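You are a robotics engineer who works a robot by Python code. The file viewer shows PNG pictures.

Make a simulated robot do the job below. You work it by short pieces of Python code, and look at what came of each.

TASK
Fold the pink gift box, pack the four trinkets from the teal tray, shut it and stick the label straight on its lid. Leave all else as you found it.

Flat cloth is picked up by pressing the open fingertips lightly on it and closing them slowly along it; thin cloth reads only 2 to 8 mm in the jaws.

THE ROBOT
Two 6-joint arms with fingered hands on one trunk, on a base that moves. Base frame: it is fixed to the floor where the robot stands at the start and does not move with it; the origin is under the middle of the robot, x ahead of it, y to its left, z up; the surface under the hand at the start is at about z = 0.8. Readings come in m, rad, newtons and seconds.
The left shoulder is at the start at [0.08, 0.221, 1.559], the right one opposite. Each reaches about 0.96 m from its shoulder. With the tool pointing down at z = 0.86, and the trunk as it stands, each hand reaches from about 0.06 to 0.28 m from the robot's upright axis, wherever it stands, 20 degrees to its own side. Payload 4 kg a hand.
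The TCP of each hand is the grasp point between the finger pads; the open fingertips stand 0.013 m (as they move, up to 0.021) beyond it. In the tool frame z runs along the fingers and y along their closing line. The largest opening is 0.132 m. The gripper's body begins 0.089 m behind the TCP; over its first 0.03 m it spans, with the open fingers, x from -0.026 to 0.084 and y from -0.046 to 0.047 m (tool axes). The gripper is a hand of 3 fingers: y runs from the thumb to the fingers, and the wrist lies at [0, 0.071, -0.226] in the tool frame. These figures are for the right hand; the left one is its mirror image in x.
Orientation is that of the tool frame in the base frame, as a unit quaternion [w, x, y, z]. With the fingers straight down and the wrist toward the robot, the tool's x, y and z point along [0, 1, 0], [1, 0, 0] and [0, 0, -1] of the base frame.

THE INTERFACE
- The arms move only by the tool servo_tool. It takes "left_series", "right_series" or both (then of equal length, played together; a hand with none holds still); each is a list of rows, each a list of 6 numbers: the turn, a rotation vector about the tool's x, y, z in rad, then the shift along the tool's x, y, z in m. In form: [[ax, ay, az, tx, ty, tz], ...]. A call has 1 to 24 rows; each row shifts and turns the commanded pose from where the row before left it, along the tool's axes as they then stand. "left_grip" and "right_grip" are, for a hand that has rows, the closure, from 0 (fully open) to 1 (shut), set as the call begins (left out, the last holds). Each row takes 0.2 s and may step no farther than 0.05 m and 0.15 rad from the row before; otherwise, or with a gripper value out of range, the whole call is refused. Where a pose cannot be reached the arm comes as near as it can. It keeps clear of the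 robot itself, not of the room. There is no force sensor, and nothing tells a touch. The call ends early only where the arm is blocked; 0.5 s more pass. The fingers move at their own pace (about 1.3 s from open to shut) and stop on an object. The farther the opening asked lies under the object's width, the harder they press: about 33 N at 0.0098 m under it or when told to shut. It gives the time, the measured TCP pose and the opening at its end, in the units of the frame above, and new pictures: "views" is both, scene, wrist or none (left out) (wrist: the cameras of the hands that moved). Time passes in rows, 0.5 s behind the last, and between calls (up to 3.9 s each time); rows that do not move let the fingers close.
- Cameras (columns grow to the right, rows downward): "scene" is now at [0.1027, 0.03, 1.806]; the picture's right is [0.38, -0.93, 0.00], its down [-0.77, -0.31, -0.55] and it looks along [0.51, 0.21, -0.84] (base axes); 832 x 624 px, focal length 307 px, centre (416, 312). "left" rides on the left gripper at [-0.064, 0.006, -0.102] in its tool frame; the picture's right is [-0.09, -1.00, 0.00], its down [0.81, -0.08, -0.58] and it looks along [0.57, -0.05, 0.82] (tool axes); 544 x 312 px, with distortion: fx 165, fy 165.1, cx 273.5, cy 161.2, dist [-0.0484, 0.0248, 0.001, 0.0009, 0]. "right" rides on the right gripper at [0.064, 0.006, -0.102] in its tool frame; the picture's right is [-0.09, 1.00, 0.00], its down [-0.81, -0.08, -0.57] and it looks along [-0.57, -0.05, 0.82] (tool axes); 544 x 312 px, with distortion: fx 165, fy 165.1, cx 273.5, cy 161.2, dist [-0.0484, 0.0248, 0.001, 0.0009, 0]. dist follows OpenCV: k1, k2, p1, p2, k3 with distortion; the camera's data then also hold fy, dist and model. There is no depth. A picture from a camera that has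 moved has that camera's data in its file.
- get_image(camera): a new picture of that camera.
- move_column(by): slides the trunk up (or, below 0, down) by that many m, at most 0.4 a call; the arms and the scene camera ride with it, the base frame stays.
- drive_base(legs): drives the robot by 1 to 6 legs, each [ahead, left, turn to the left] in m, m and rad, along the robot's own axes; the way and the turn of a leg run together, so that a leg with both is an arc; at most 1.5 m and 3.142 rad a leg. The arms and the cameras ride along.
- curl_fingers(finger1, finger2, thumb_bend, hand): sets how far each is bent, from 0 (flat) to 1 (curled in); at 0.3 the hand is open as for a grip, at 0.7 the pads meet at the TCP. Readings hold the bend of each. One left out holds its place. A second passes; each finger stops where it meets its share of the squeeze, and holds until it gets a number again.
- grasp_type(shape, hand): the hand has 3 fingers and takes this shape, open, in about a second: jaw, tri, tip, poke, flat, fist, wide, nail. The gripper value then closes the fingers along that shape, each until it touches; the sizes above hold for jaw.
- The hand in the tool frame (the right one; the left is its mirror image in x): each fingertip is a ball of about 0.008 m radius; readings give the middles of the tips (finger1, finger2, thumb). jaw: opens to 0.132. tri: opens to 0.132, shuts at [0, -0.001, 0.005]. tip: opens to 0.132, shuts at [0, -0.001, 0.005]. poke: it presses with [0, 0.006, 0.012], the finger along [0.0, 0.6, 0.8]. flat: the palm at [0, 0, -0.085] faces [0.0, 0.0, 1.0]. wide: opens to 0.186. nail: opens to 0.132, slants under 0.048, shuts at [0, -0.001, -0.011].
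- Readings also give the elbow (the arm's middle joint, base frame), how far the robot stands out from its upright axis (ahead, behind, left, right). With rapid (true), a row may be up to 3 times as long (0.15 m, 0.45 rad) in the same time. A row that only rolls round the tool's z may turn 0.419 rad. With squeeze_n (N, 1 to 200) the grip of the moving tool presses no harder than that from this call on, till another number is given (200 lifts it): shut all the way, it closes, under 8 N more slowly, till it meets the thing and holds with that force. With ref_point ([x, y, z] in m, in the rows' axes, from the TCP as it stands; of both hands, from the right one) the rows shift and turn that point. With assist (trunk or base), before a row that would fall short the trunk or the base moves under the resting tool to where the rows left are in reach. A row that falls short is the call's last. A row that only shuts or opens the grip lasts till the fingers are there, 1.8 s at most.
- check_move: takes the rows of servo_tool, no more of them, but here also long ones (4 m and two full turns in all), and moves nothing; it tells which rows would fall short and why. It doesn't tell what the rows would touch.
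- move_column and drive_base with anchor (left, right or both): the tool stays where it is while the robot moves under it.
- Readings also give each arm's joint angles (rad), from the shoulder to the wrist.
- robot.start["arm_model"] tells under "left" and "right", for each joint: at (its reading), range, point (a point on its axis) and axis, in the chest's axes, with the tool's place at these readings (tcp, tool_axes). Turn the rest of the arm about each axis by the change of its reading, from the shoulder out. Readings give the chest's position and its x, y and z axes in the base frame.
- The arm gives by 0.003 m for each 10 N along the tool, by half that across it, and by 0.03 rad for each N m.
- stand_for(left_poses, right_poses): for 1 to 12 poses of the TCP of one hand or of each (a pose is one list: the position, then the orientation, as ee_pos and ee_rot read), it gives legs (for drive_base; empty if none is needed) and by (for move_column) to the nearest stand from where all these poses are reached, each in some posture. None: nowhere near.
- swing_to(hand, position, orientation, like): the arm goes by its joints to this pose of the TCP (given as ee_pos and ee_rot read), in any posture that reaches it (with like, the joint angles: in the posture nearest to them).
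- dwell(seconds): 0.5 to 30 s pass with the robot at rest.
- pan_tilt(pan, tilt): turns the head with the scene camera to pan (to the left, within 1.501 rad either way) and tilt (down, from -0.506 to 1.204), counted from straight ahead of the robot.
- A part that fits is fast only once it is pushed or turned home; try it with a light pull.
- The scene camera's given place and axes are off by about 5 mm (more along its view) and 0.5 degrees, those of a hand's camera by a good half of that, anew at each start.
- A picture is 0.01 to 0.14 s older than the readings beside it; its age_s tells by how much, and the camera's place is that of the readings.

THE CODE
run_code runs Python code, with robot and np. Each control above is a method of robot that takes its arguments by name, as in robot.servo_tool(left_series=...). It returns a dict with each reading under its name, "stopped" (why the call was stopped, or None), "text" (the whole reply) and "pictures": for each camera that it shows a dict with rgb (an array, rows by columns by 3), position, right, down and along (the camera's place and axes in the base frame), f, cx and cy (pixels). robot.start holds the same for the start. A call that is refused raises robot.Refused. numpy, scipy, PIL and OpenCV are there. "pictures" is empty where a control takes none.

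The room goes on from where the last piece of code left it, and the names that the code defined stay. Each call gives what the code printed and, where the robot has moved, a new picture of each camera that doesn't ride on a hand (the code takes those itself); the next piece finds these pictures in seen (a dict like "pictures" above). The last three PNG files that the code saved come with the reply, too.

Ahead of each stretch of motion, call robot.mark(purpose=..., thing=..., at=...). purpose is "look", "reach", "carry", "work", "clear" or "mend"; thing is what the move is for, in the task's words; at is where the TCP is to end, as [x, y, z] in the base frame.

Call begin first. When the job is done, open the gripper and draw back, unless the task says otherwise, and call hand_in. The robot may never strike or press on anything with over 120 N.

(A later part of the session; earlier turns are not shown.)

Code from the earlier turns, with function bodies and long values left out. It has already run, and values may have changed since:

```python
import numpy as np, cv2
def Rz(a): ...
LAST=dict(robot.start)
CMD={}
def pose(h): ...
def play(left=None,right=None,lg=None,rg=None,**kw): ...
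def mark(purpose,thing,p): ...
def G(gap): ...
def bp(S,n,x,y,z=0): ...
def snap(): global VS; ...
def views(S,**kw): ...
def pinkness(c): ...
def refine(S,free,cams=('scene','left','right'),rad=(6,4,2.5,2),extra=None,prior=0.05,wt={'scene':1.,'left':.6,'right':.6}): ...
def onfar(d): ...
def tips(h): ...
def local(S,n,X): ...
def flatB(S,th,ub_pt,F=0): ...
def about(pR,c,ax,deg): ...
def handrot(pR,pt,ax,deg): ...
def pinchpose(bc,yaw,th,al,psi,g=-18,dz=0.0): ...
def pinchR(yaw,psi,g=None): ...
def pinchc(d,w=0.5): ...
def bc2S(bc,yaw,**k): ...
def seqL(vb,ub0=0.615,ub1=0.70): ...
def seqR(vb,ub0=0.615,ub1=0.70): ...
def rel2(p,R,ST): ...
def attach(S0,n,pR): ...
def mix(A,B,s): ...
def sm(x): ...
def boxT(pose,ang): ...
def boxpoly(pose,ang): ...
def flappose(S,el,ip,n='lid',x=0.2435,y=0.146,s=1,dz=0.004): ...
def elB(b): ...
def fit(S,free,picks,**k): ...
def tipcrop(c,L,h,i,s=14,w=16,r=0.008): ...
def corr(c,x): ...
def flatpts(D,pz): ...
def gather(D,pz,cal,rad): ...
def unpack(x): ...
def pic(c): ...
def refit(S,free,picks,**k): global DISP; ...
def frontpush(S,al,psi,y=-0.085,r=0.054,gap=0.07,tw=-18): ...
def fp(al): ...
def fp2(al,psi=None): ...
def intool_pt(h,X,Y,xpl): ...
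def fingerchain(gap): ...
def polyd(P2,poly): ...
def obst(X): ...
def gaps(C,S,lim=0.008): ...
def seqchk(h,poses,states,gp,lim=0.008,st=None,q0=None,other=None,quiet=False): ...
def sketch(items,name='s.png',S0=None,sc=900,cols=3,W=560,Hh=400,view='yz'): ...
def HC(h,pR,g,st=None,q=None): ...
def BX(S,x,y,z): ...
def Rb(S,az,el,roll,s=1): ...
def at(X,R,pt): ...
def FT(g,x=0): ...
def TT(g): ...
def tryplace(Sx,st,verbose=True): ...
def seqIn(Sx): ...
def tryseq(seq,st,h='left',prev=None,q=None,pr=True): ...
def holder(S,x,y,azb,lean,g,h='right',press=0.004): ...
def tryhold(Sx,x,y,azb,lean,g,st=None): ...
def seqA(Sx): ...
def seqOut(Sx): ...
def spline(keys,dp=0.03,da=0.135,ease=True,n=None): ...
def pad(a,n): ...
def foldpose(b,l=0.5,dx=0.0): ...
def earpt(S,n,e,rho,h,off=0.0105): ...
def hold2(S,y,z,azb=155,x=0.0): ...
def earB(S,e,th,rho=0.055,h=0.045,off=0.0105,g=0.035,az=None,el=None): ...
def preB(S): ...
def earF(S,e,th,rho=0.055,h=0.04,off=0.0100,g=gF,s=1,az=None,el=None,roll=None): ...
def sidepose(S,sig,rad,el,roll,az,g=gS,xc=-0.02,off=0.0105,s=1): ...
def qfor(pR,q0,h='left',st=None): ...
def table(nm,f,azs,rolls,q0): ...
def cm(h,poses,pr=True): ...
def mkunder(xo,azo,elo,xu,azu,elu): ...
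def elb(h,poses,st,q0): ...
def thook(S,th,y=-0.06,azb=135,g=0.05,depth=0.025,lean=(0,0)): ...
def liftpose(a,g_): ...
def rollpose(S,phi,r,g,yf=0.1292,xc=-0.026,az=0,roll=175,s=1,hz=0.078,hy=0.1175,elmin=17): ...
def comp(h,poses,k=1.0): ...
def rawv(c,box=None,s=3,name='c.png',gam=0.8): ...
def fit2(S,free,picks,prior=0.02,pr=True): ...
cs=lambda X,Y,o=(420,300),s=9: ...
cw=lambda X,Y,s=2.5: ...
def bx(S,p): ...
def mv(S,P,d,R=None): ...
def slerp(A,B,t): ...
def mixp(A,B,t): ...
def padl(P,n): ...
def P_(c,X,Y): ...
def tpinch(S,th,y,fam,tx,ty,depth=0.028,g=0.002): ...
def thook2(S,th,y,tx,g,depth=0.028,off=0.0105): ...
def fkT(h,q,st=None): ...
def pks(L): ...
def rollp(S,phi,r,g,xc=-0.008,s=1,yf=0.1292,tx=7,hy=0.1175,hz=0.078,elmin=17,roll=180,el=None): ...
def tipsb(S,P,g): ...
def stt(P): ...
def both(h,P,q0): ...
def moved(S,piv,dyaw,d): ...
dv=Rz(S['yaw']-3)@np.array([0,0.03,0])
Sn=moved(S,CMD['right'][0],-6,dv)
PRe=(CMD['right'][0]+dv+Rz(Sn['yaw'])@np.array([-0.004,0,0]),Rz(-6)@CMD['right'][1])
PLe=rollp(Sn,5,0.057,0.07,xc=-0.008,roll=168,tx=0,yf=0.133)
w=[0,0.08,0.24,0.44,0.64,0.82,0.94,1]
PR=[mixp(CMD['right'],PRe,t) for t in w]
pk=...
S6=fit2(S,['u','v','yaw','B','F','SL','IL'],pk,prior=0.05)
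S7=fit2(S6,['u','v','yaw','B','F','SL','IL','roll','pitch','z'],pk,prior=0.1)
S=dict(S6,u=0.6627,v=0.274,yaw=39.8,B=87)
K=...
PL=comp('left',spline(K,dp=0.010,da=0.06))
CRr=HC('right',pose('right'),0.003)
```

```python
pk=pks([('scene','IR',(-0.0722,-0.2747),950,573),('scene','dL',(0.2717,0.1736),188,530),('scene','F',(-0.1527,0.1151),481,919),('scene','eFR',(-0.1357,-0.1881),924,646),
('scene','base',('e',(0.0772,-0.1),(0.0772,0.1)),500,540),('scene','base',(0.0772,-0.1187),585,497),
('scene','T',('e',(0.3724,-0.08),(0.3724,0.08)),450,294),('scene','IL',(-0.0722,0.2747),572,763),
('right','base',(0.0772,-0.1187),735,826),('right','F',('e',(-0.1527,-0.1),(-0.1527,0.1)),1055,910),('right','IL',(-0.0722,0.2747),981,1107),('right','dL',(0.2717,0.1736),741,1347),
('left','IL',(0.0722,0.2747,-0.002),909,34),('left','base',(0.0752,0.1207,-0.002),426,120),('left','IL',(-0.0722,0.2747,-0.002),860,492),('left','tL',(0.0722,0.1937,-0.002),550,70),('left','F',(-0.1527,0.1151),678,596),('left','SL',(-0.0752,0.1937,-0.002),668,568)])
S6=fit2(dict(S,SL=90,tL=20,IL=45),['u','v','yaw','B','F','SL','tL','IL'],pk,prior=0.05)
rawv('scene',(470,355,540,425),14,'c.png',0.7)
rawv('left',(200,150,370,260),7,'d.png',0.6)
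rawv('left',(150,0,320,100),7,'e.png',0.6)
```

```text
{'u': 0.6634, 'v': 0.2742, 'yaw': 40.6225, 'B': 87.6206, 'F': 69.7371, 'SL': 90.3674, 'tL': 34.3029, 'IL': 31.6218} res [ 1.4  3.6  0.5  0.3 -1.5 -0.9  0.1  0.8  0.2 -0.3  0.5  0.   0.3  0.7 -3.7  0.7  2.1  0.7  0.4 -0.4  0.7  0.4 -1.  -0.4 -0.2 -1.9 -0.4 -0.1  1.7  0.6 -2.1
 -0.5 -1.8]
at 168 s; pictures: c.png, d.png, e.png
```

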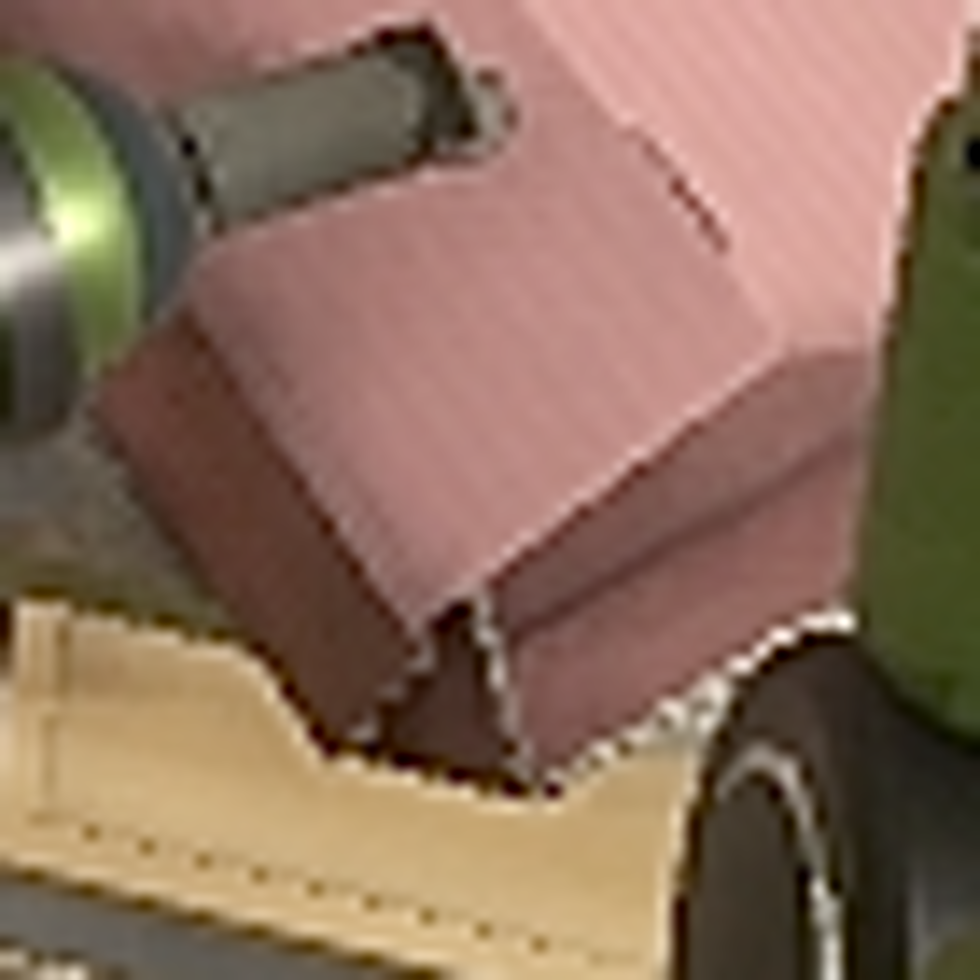

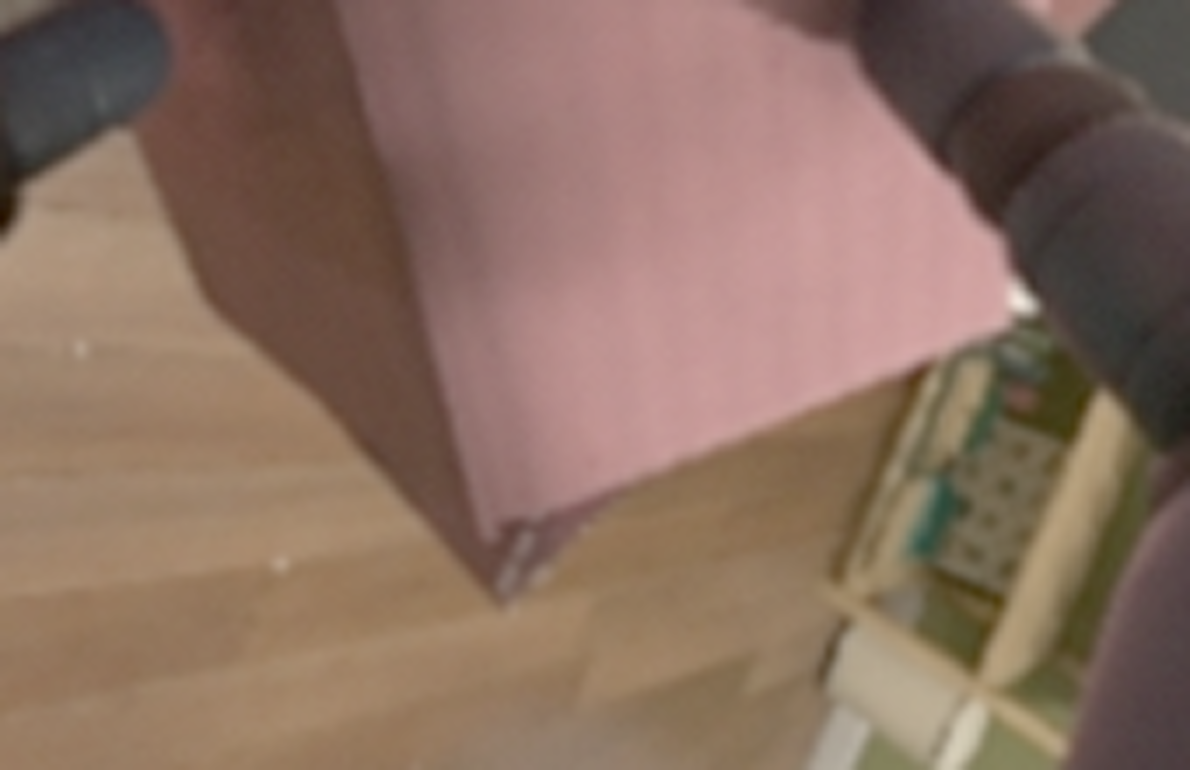

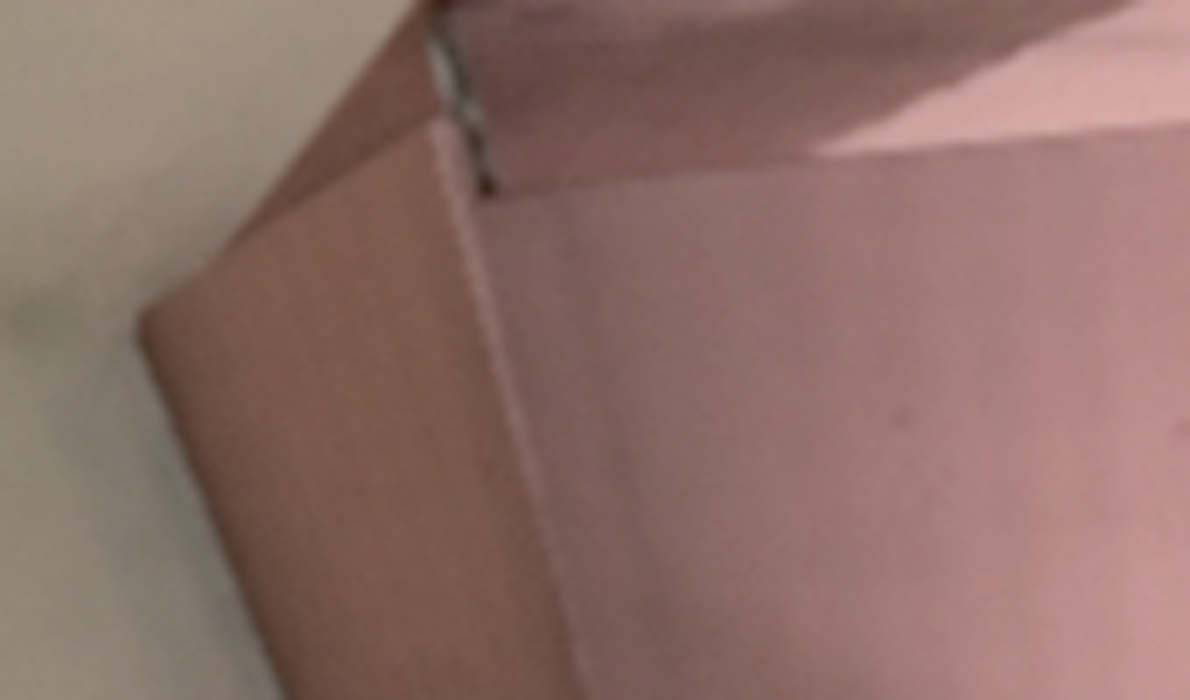

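```python
S=dict(S6,tL=50,IL=16,eFL=98)
print(tipsb(S,pose('left'),0.07))
g=0.055
K=[CMD['left']]+[rollp(S,a,r_,g,xc=x,roll=ro,tx=t,yf=0.132) for a,r_,x,t,ro in ((85,0.050,-0.011,4,170),(100,0.048,-0.011,6,172))]
for k in K: print(tipsb(S,k,g))
PL=comp('left',spline(K,dp=0.008,da=0.06))
seqchk('left',PL,[stt(P) for P in PL],[g]*len(PL),0.010,other=CRr)
ok=cm('left',PL)
```

```text
[array([-0.0024,  0.1357,  0.0459]), array([0.021 , 0.1327, 0.0504]), array([-0.0102,  0.074 ,  0.1079])]
[array([-0.0036,  0.1265,  0.0506]), array([0.0198, 0.1235, 0.0549]), array([-0.0076,  0.0751,  0.1022])]
[array([-0.0102,  0.1324,  0.0574]), array([0.0133, 0.1295, 0.0608]), array([-0.011 ,  0.0686,  0.0928])]
[array([-0.0127,  0.1323,  0.0447]), array([0.0109, 0.1305, 0.0485]), array([-0.011 ,  0.0684,  0.08  ])]
left 8 rows; ikerr 0.0000 margin [1.02 0.97 0.65 1.82 1.28 0.45] max step 0.15 other (np.float64(0.061), 'body', 'elbow', 6) q end [-0.85 -0.09  1.9   0.4  -0.68  2.55]
    ('f12', 'eBL') rows 0-7 min -7.1 mm at 1
    ('f12', 'SL') rows 0-7 min -8.0 mm at 1
    ('f22', 'eFL') rows 0-7 min 0.3 mm at 7
    ('f22', 'eBL') rows 0-4 min 3.3 mm at 0
    ('f22', 'SL') rows 0-7 min -5.4 mm at 1
    ('th2', 'IL') rows 0-7 min -7.6 mm at 7
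    ('cam', 'dL') rows 0-4 min 1.5 mm at 0
    ('f12', 'tL') rows 2-5 min 8.0 mm at 4
   CM: every row is in reach
at 168 s; pictures: scene
```

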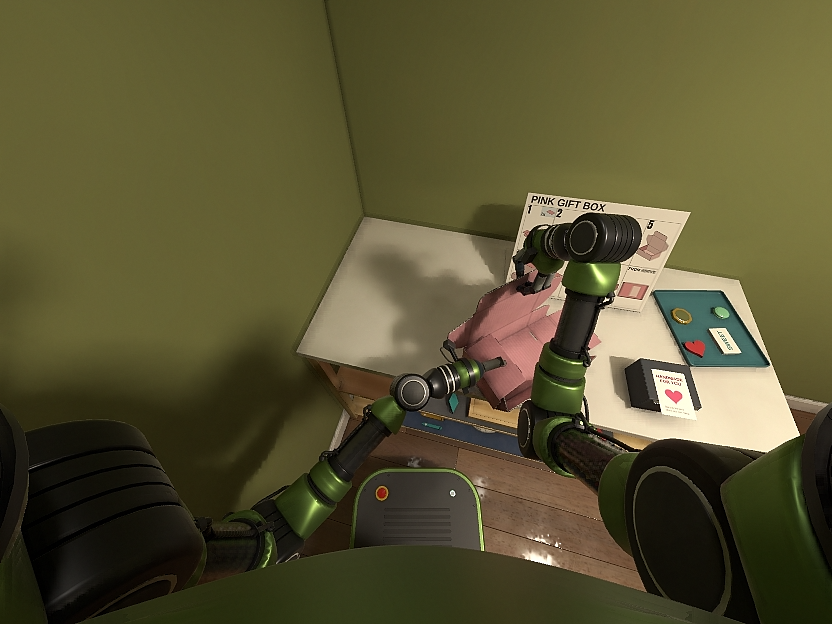

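```python
def frompose(h,keys,k=1.0,**kw):
    P=spline([(pose(h)[0],CMD[h][1])]+keys,**kw);e=CMD[h][0]-pose(h)[0];n=len(P)
    return [(p+e*(1+(k-1)*(i+1)/n),R) for i,(p,R) in enumerate(P)],P
PL,P0=frompose('left',K[1:],k=0.8,dp=0.008,da=0.06)
seqchk('left',P0,[stt(P) for P in P0],[g]*len(PL),0.010,other=CRr)
if cm('left',PL):
    mark('work','pink gift box: roll the left inner wall over',PL[-1][0])
    r=play(left=PL,lg=G(g))
    snap();views(dict(S,SL=90,tL=60,IL=40))
    print(tipsb(S,pose('left'),g))
```

```text
left 8 rows; ikerr 0.0000 margin [1.02 0.96 0.63 1.82 1.27 0.45] max step 0.15 other (np.float64(0.061), 'body', 'elbow', 6) q end [-0.84 -0.1   1.91  0.4  -0.68  2.55]
    ('f12', 'eBL') rows 0-7 min -0.6 mm at 0
    ('f12', 'SL') rows 0-7 min -2.0 mm at 0
    ('f22', 'eFL') rows 0-7 min 4.1 mm at 7
    ('f22', 'eBL') rows 0-2 min 7.3 mm at 0
    ('f22', 'SL') rows 0-7 min 1.0 mm at 0
    ('th2', 'IL') rows 0-7 min -8.0 mm at 7
    ('cam', 'dL') rows 0-4 min 2.7 mm at 0
    ('f12', 'tL') rows 4-4 min 10.0 mm at 4
   CM: every row is in reach
left p [0.5931 0.3478 0.8864] err mm [-1.4  2.1 16.8] deg [-1.9 -1.7  0.1] gap 0.0431 q [-0.86 -0.12  1.94  0.39 -0.66  2.56]
right p [0.7416 0.3212 1.0609] err mm [ 0.4  0.7 -1. ] deg [-0.3  0.1  0.5] gap 0.0013 q [ 0.16  0.29  2.24  0.43 -1.8   2.8 ]
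[array([-0.012 ,  0.1305,  0.0598]), array([0.0117, 0.1289, 0.0636]), array([-0.0101,  0.0682,  0.0979])]
at 170 s; pictures: scene, a.png, b.png
```

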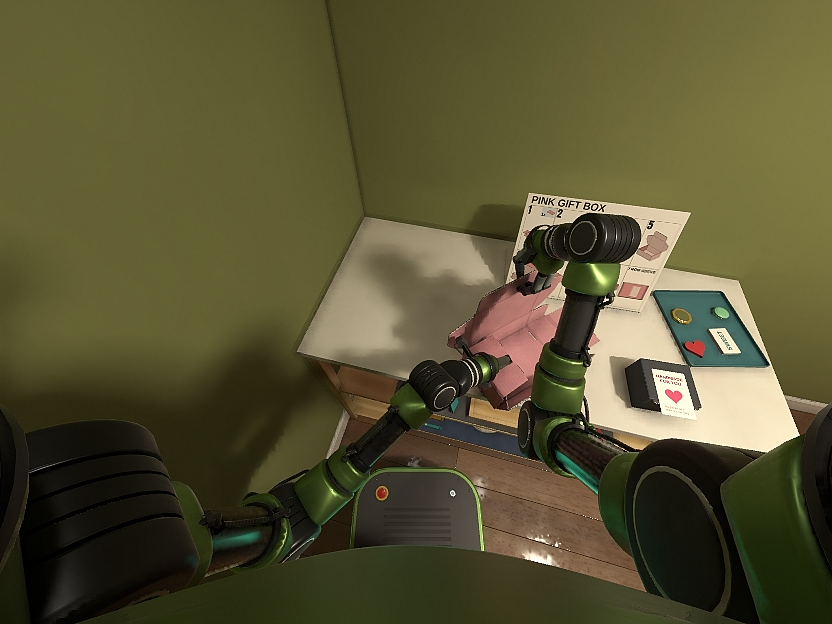

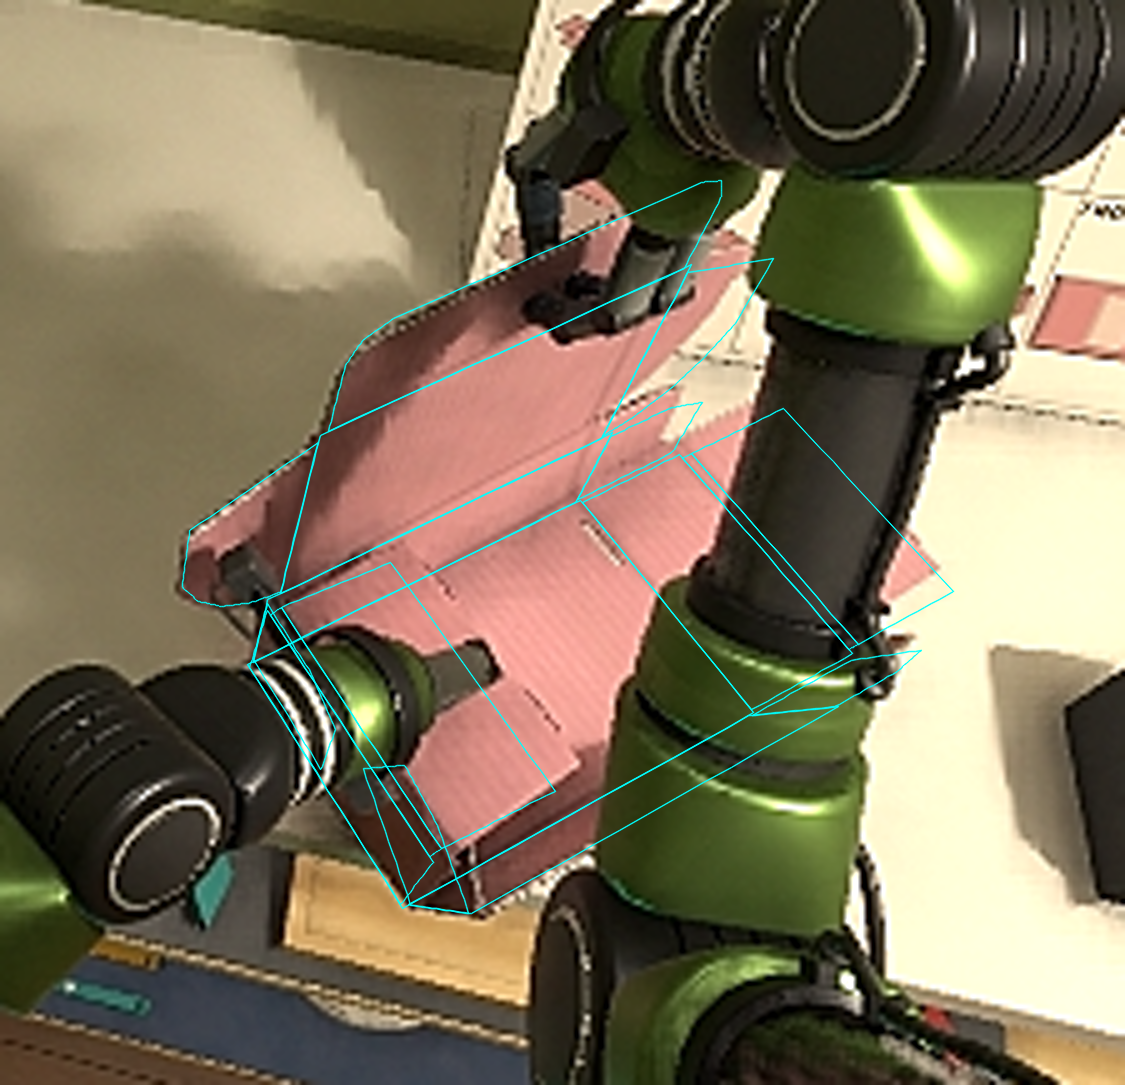

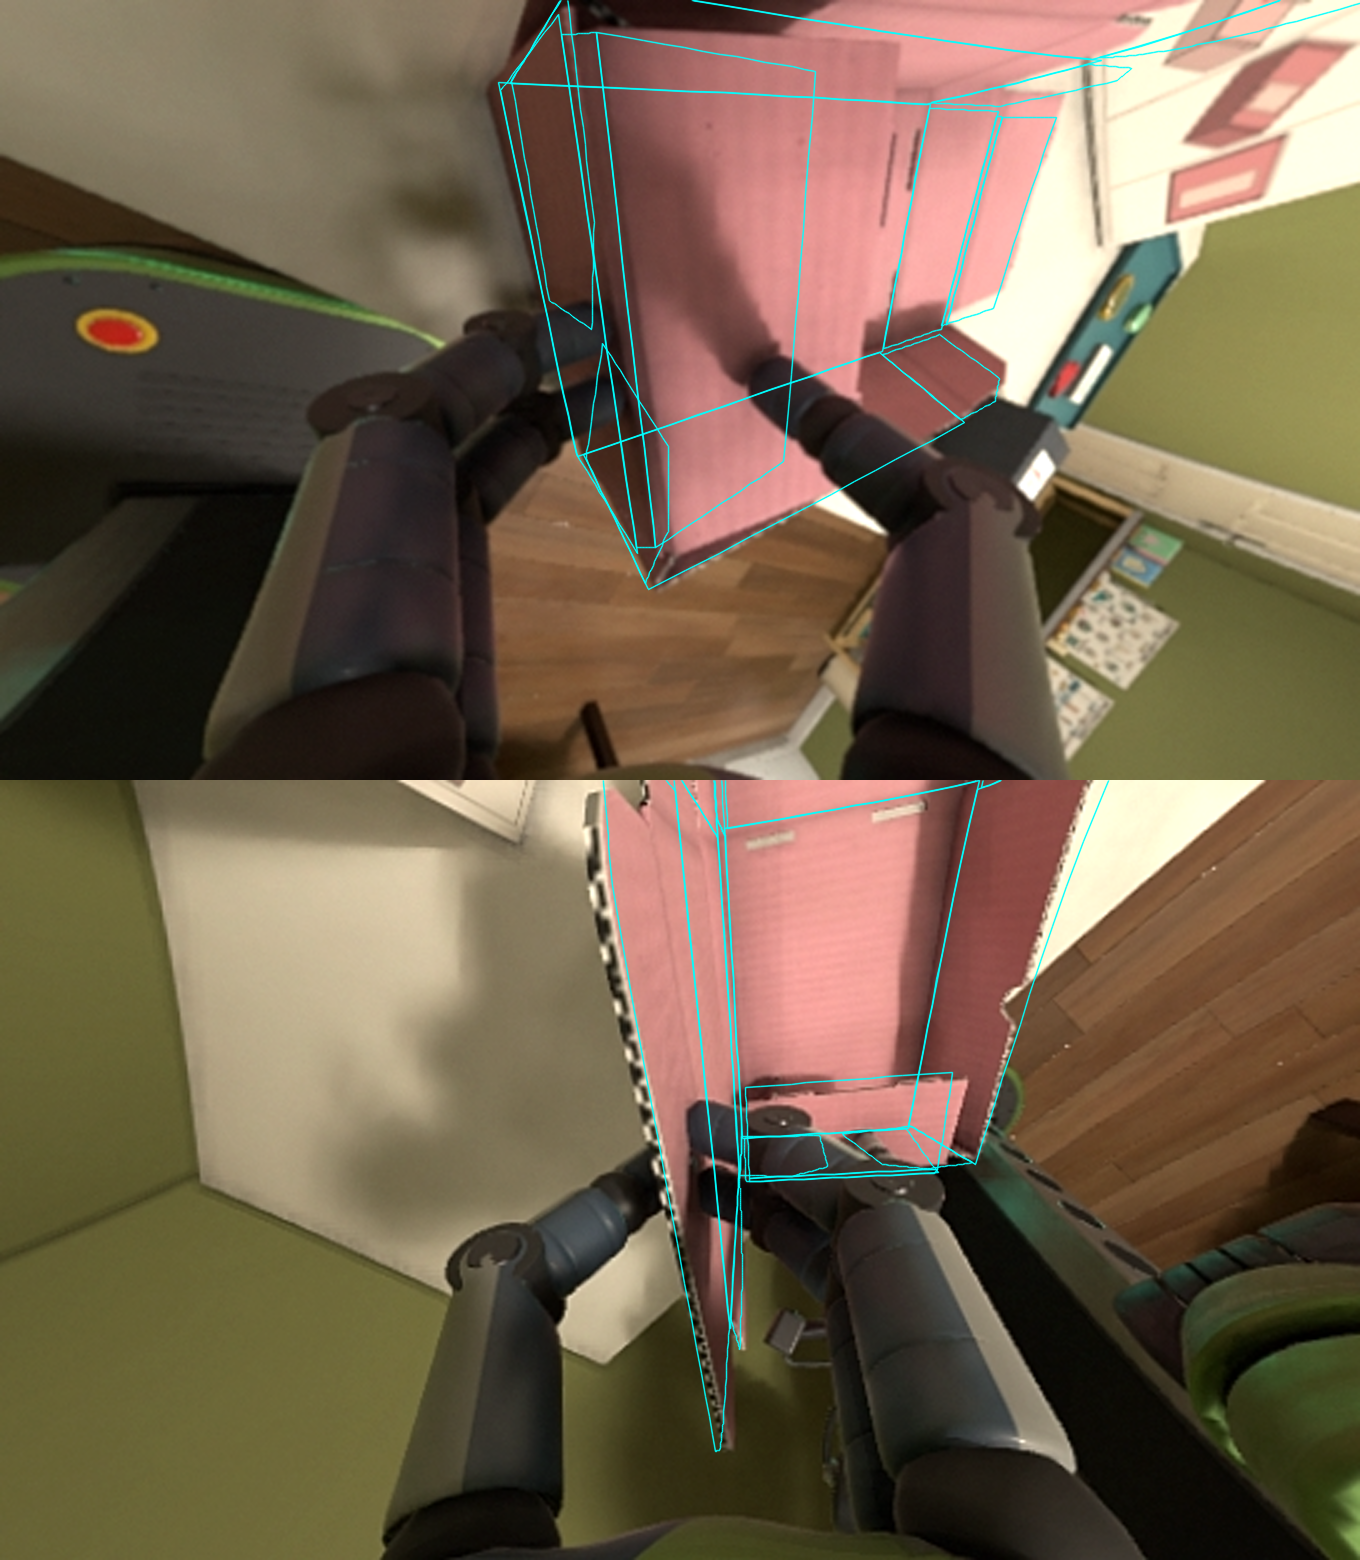

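```python
print(LAST['left_fingertips'],LAST['left_bend'])
pk=pks([('scene','IR',(-0.0722,-0.2747),940,569),('scene','F',(-0.1527,0.1151),477,912),('scene','eFR',(-0.1357,-0.1881),916,637),
('scene','base',(0.0772,-0.1187),578,494),('scene','T',('e',(0.3724,-0.08),(0.3724,0.08)),450,295),('scene','IL',(-0.0722,0.2747),580,762),('scene','IL',(0.0722,0.2747),399,541),
('right','F',('e',(-0.1527,-0.1),(-0.1527,0.1)),1048,910),('right','IL',(-0.0722,0.2747),967,1079),('right','dL',(0.2717,0.1736),744,1348),
('left','IL',(0.0722,0.2747,-0.002),899,44),('left','base',(0.0752,0.1207,-0.002),488,95),('left','F',(-0.1527,0.1151),655,590),('left','SL',(-0.0752,0.1937,-0.002),645,560),('left','IR',(0.0722,-0.2747),1062,94),('left','IL',(0.0722,0.2007,-0.002),600,30)])
S6=fit2(dict(S,SL=90,tL=50,IL=30),['u','v','yaw','B','F','SL','tL','IL'],pk,prior=0.05)
rawv('scene',(470,355,540,425),14,'c.png',0.7)
rawv('left',(200,150,370,260),7,'d.png',0.6)
rawv('left',(170,0,340,100),7,'e.png',0.6)
```

```text
[[-0.012, 0.0288, 0.0054], [0.0124, 0.0243, 0.0048], [0.0007, -0.0291, 0.0012]] [0.58, 0.6, 0.55]
{'u': 0.6655, 'v': 0.2756, 'yaw': 42.4112, 'B': 87.8008, 'F': 69.5448, 'SL': 91.7297, 'tL': 47.6961, 'IL': 32.0625} res [ 0.4  1.1  0.4  0.1 -0.4 -0.5 -1.4 -0.2 -0.3 -1.   1.  -0.1 -0.4  0.8  0.6 -0.1  0.3  1.1 -0.8 -2.  -0.   0.2  0.4 -1.2 -0.  -3.2 -0.3  1.8 -0.2  1.7]
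at 170 s; pictures: c.png, d.png, e.png
```

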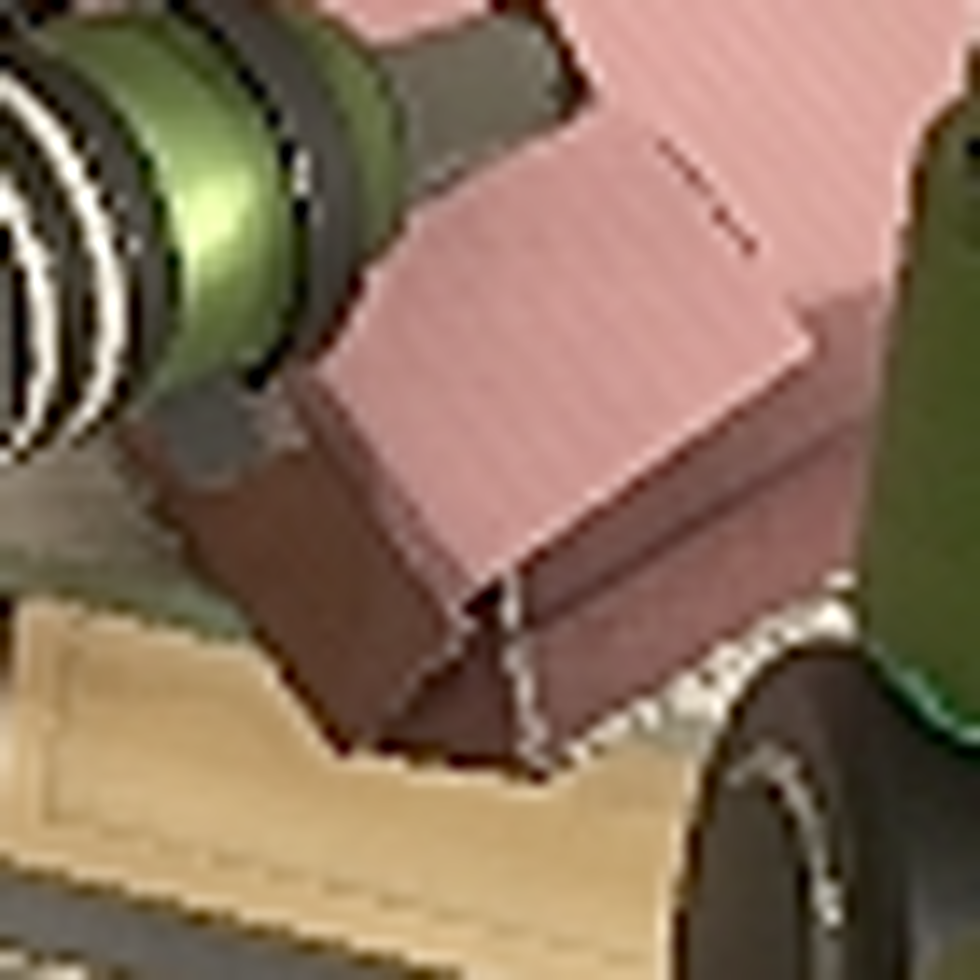

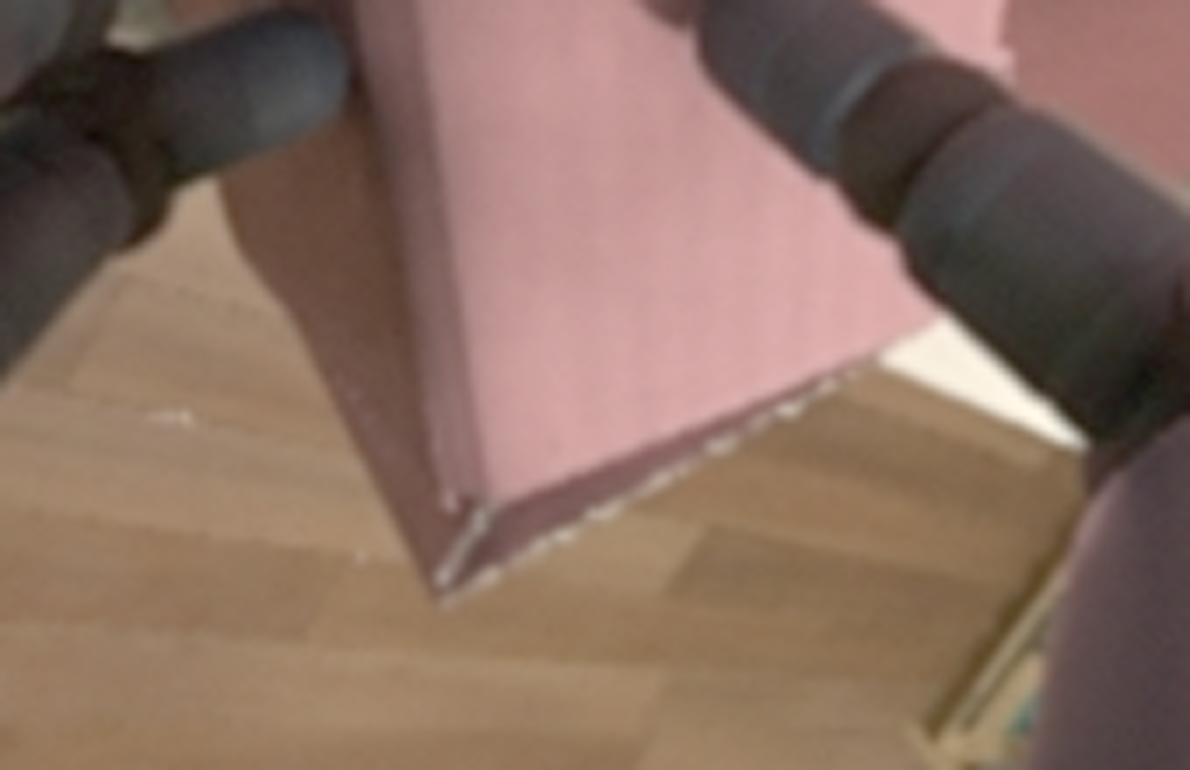

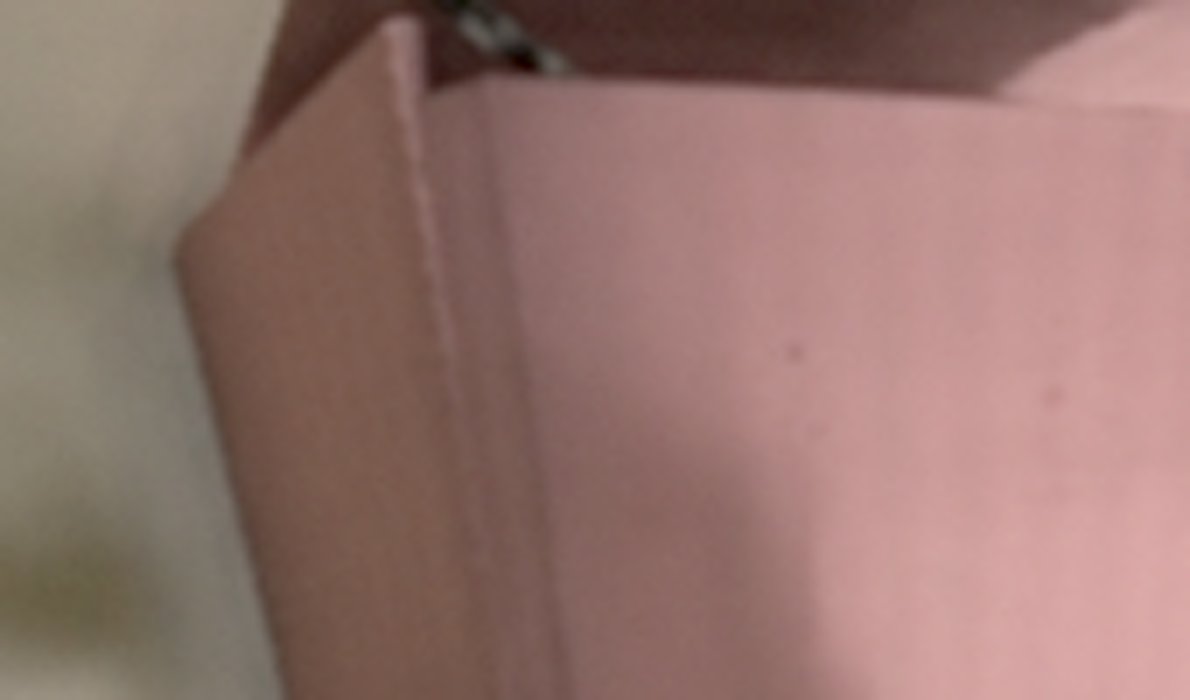

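```python
rawv('scene',(455,290,575,380),10,'c.png',0.9)
rawv('left',(170,0,480,110),4,'d.png',0.6)
rawv('right',(230,0,460,180),5,'e.png',0.9)
```

```text
at 170 s; pictures: c.png, d.png, e.png
```

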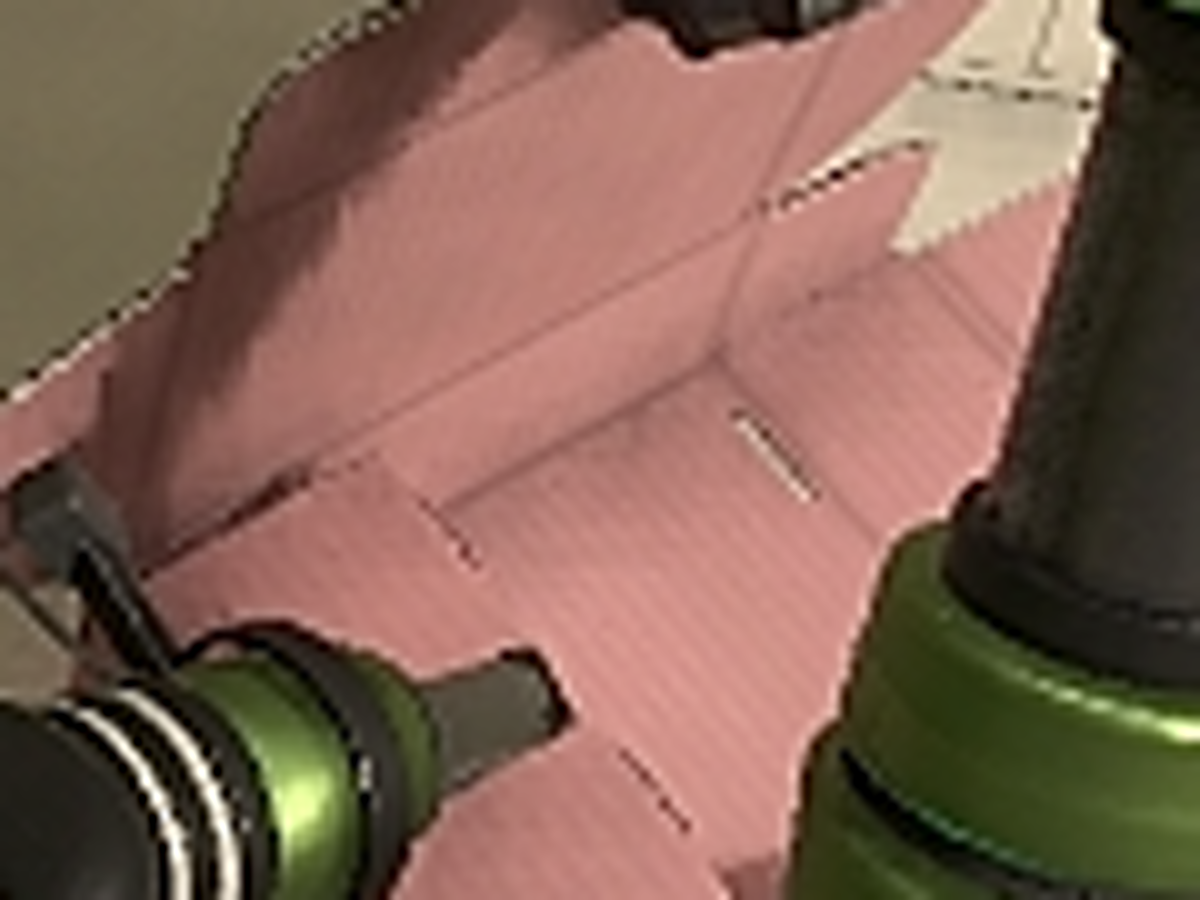

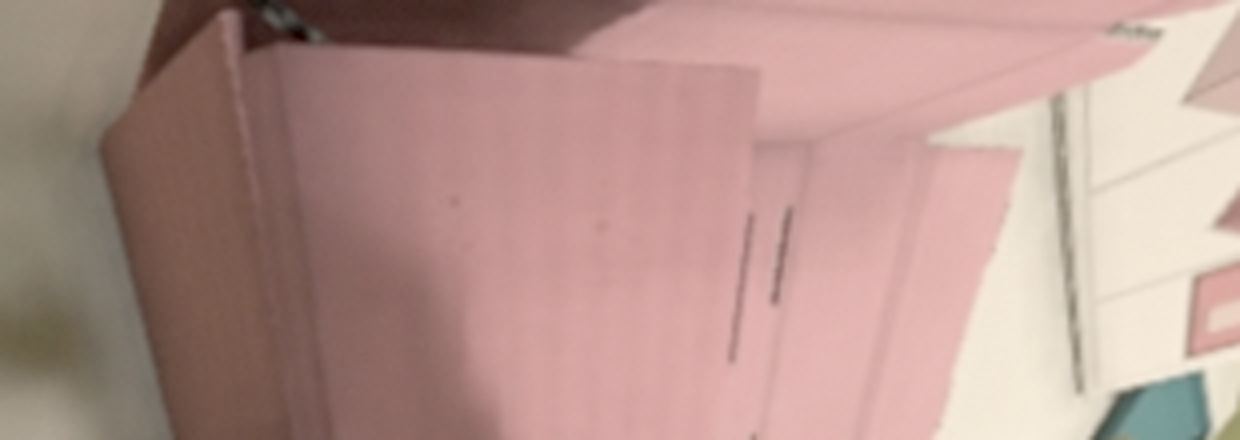

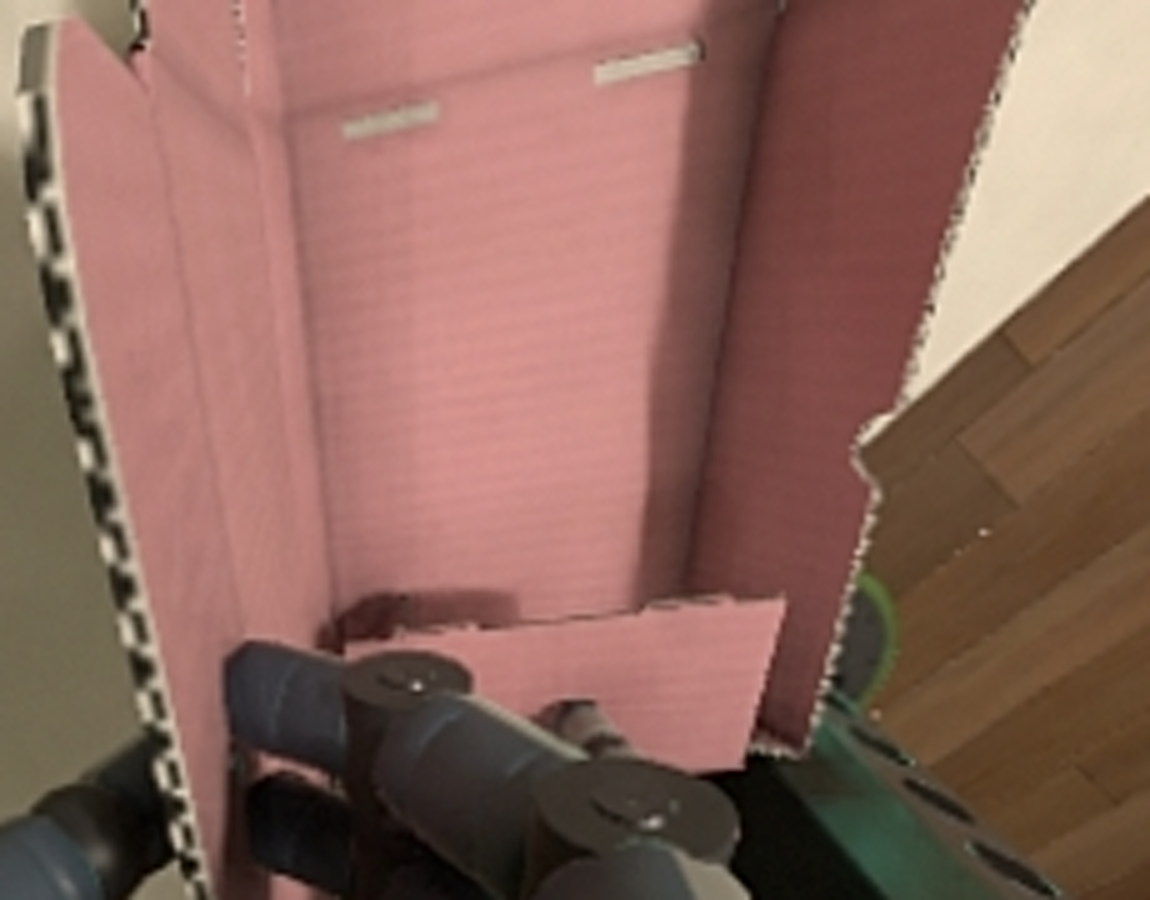

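```python
c1=lambda X,Y:cs(X,Y,(455,290),10);l1=lambda X,Y:cs(X,Y,(170,0),4);r1=lambda X,Y:cs(X,Y,(230,0),5);c0=lambda X,Y:cs(X,Y,(470,355),14);l0=lambda X,Y:cs(X,Y,(200,150),7);l2=lambda X,Y:cs(X,Y,(170,0),7)
pkb=pk+[('scene','B',(0.1522,-0.1151),*c1(765,212)),('scene','eBR',(0.0802,-0.1881),*c1(893,250)),('scene','eBR',(0.1342,-0.1881),*c1(934,150)),('scene','B',('e',(0.1522,-0.1),(0.1522,0.1)),*c1(400,406)),('scene','lid',('e',(0.3027,-0.1),(0.3027,0.1)),*c1(430,130)),('scene','lid',(0.3027,0.1073),*c1(212,235)),
('left','B',('e',(0.1522,-0.1),(0.1522,0.1)),*l1(900,17)),('left','base',(0.0772,-0.1187),*l1(812,142)),('left','B',('e',(0.0772,0.1151,-0.002),(0.1522,0.1151,-0.002)),*l1(157,10)),('right','B',(0.1522,-0.1073),*r1(248,132)),('right','lid',(0.3027,-0.1073),*r1(133,55)),
('left','eBL',('e',(0.1482,0.1151,-0.001),(0.1482,0.1581,-0.001)),*l2(455,10)),('left','eBL',('e',(0.1482,0.1151,-0.001),(0.1482,0.1581,-0.001)),*l2(555,68)),
('scene','eFL',('e',(-0.1497,0.1151,-0.001),(-0.1497,0.1581,-0.001)),*c0(508,585)),('left','eFL',('e',(-0.1497,0.1151,-0.001),(-0.1497,0.1581,-0.001)),*l0(488,513))]
S7=fit2(dict(S6,B=80,lid=10,eBL=110,eFL=100),['u','v','yaw','B','lid','T','F','SL','tL','IL','eBL','eFL'],pkb,prior=0.03)
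for n,w in (('eBL',(0.1482,0.1581)),('eBL',(0.1342,0.1881)),('eFL',(-0.1497,0.1581)),('eFL',(-0.1357,0.1881)),('IL',(0,0.2007)),('IL',(0,0.2747))): print(n,np.round(bx(S7,bp(S7,n,*w)),4))
views(S7)
```

```text
{'u': 0.6647, 'v': 0.2768, 'yaw': 42.694, 'B': 84.2074, 'lid': 4.2685, 'T': 2.2608, 'F': 69.3596, 'SL': 93.0344, 'tL': 43.9849, 'IL': 34.4564, 'eBL': 157.2171, 'eFL': 121.0533} res [-0.3  0.8  0.2  0.5 -1.  -0.6 -2.  -0.1 -0.  -0.8  0.9 -0.2 -0.4  0.6  0.6 -0.3 -1.2  1.6 -0.9 -2.2 -2.2  0.7 -0.4 -0.5  0.6 -3.3 -0.4  0.7 -0.7  2.4 -0.8
  0.  -1.   0.7 -0.1 -0.2 -0.4 -0.5 -2.1  1.   0.7 -1.6  0.1  0.4 -0.2  2.  -0.5 -4.2  0.2 -0.2 -0.2  0.5]
eBL [0.0678 0.0755 0.0723]
eBL [0.0548 0.0478 0.0596]
eFL [-0.0683  0.0929  0.0808]
eFL [-0.0393  0.0774  0.0768]
IL [-0.      0.1096  0.0797]
IL [-0.      0.0364  0.0906]
at 170 s; pictures: a.png, b.png
```

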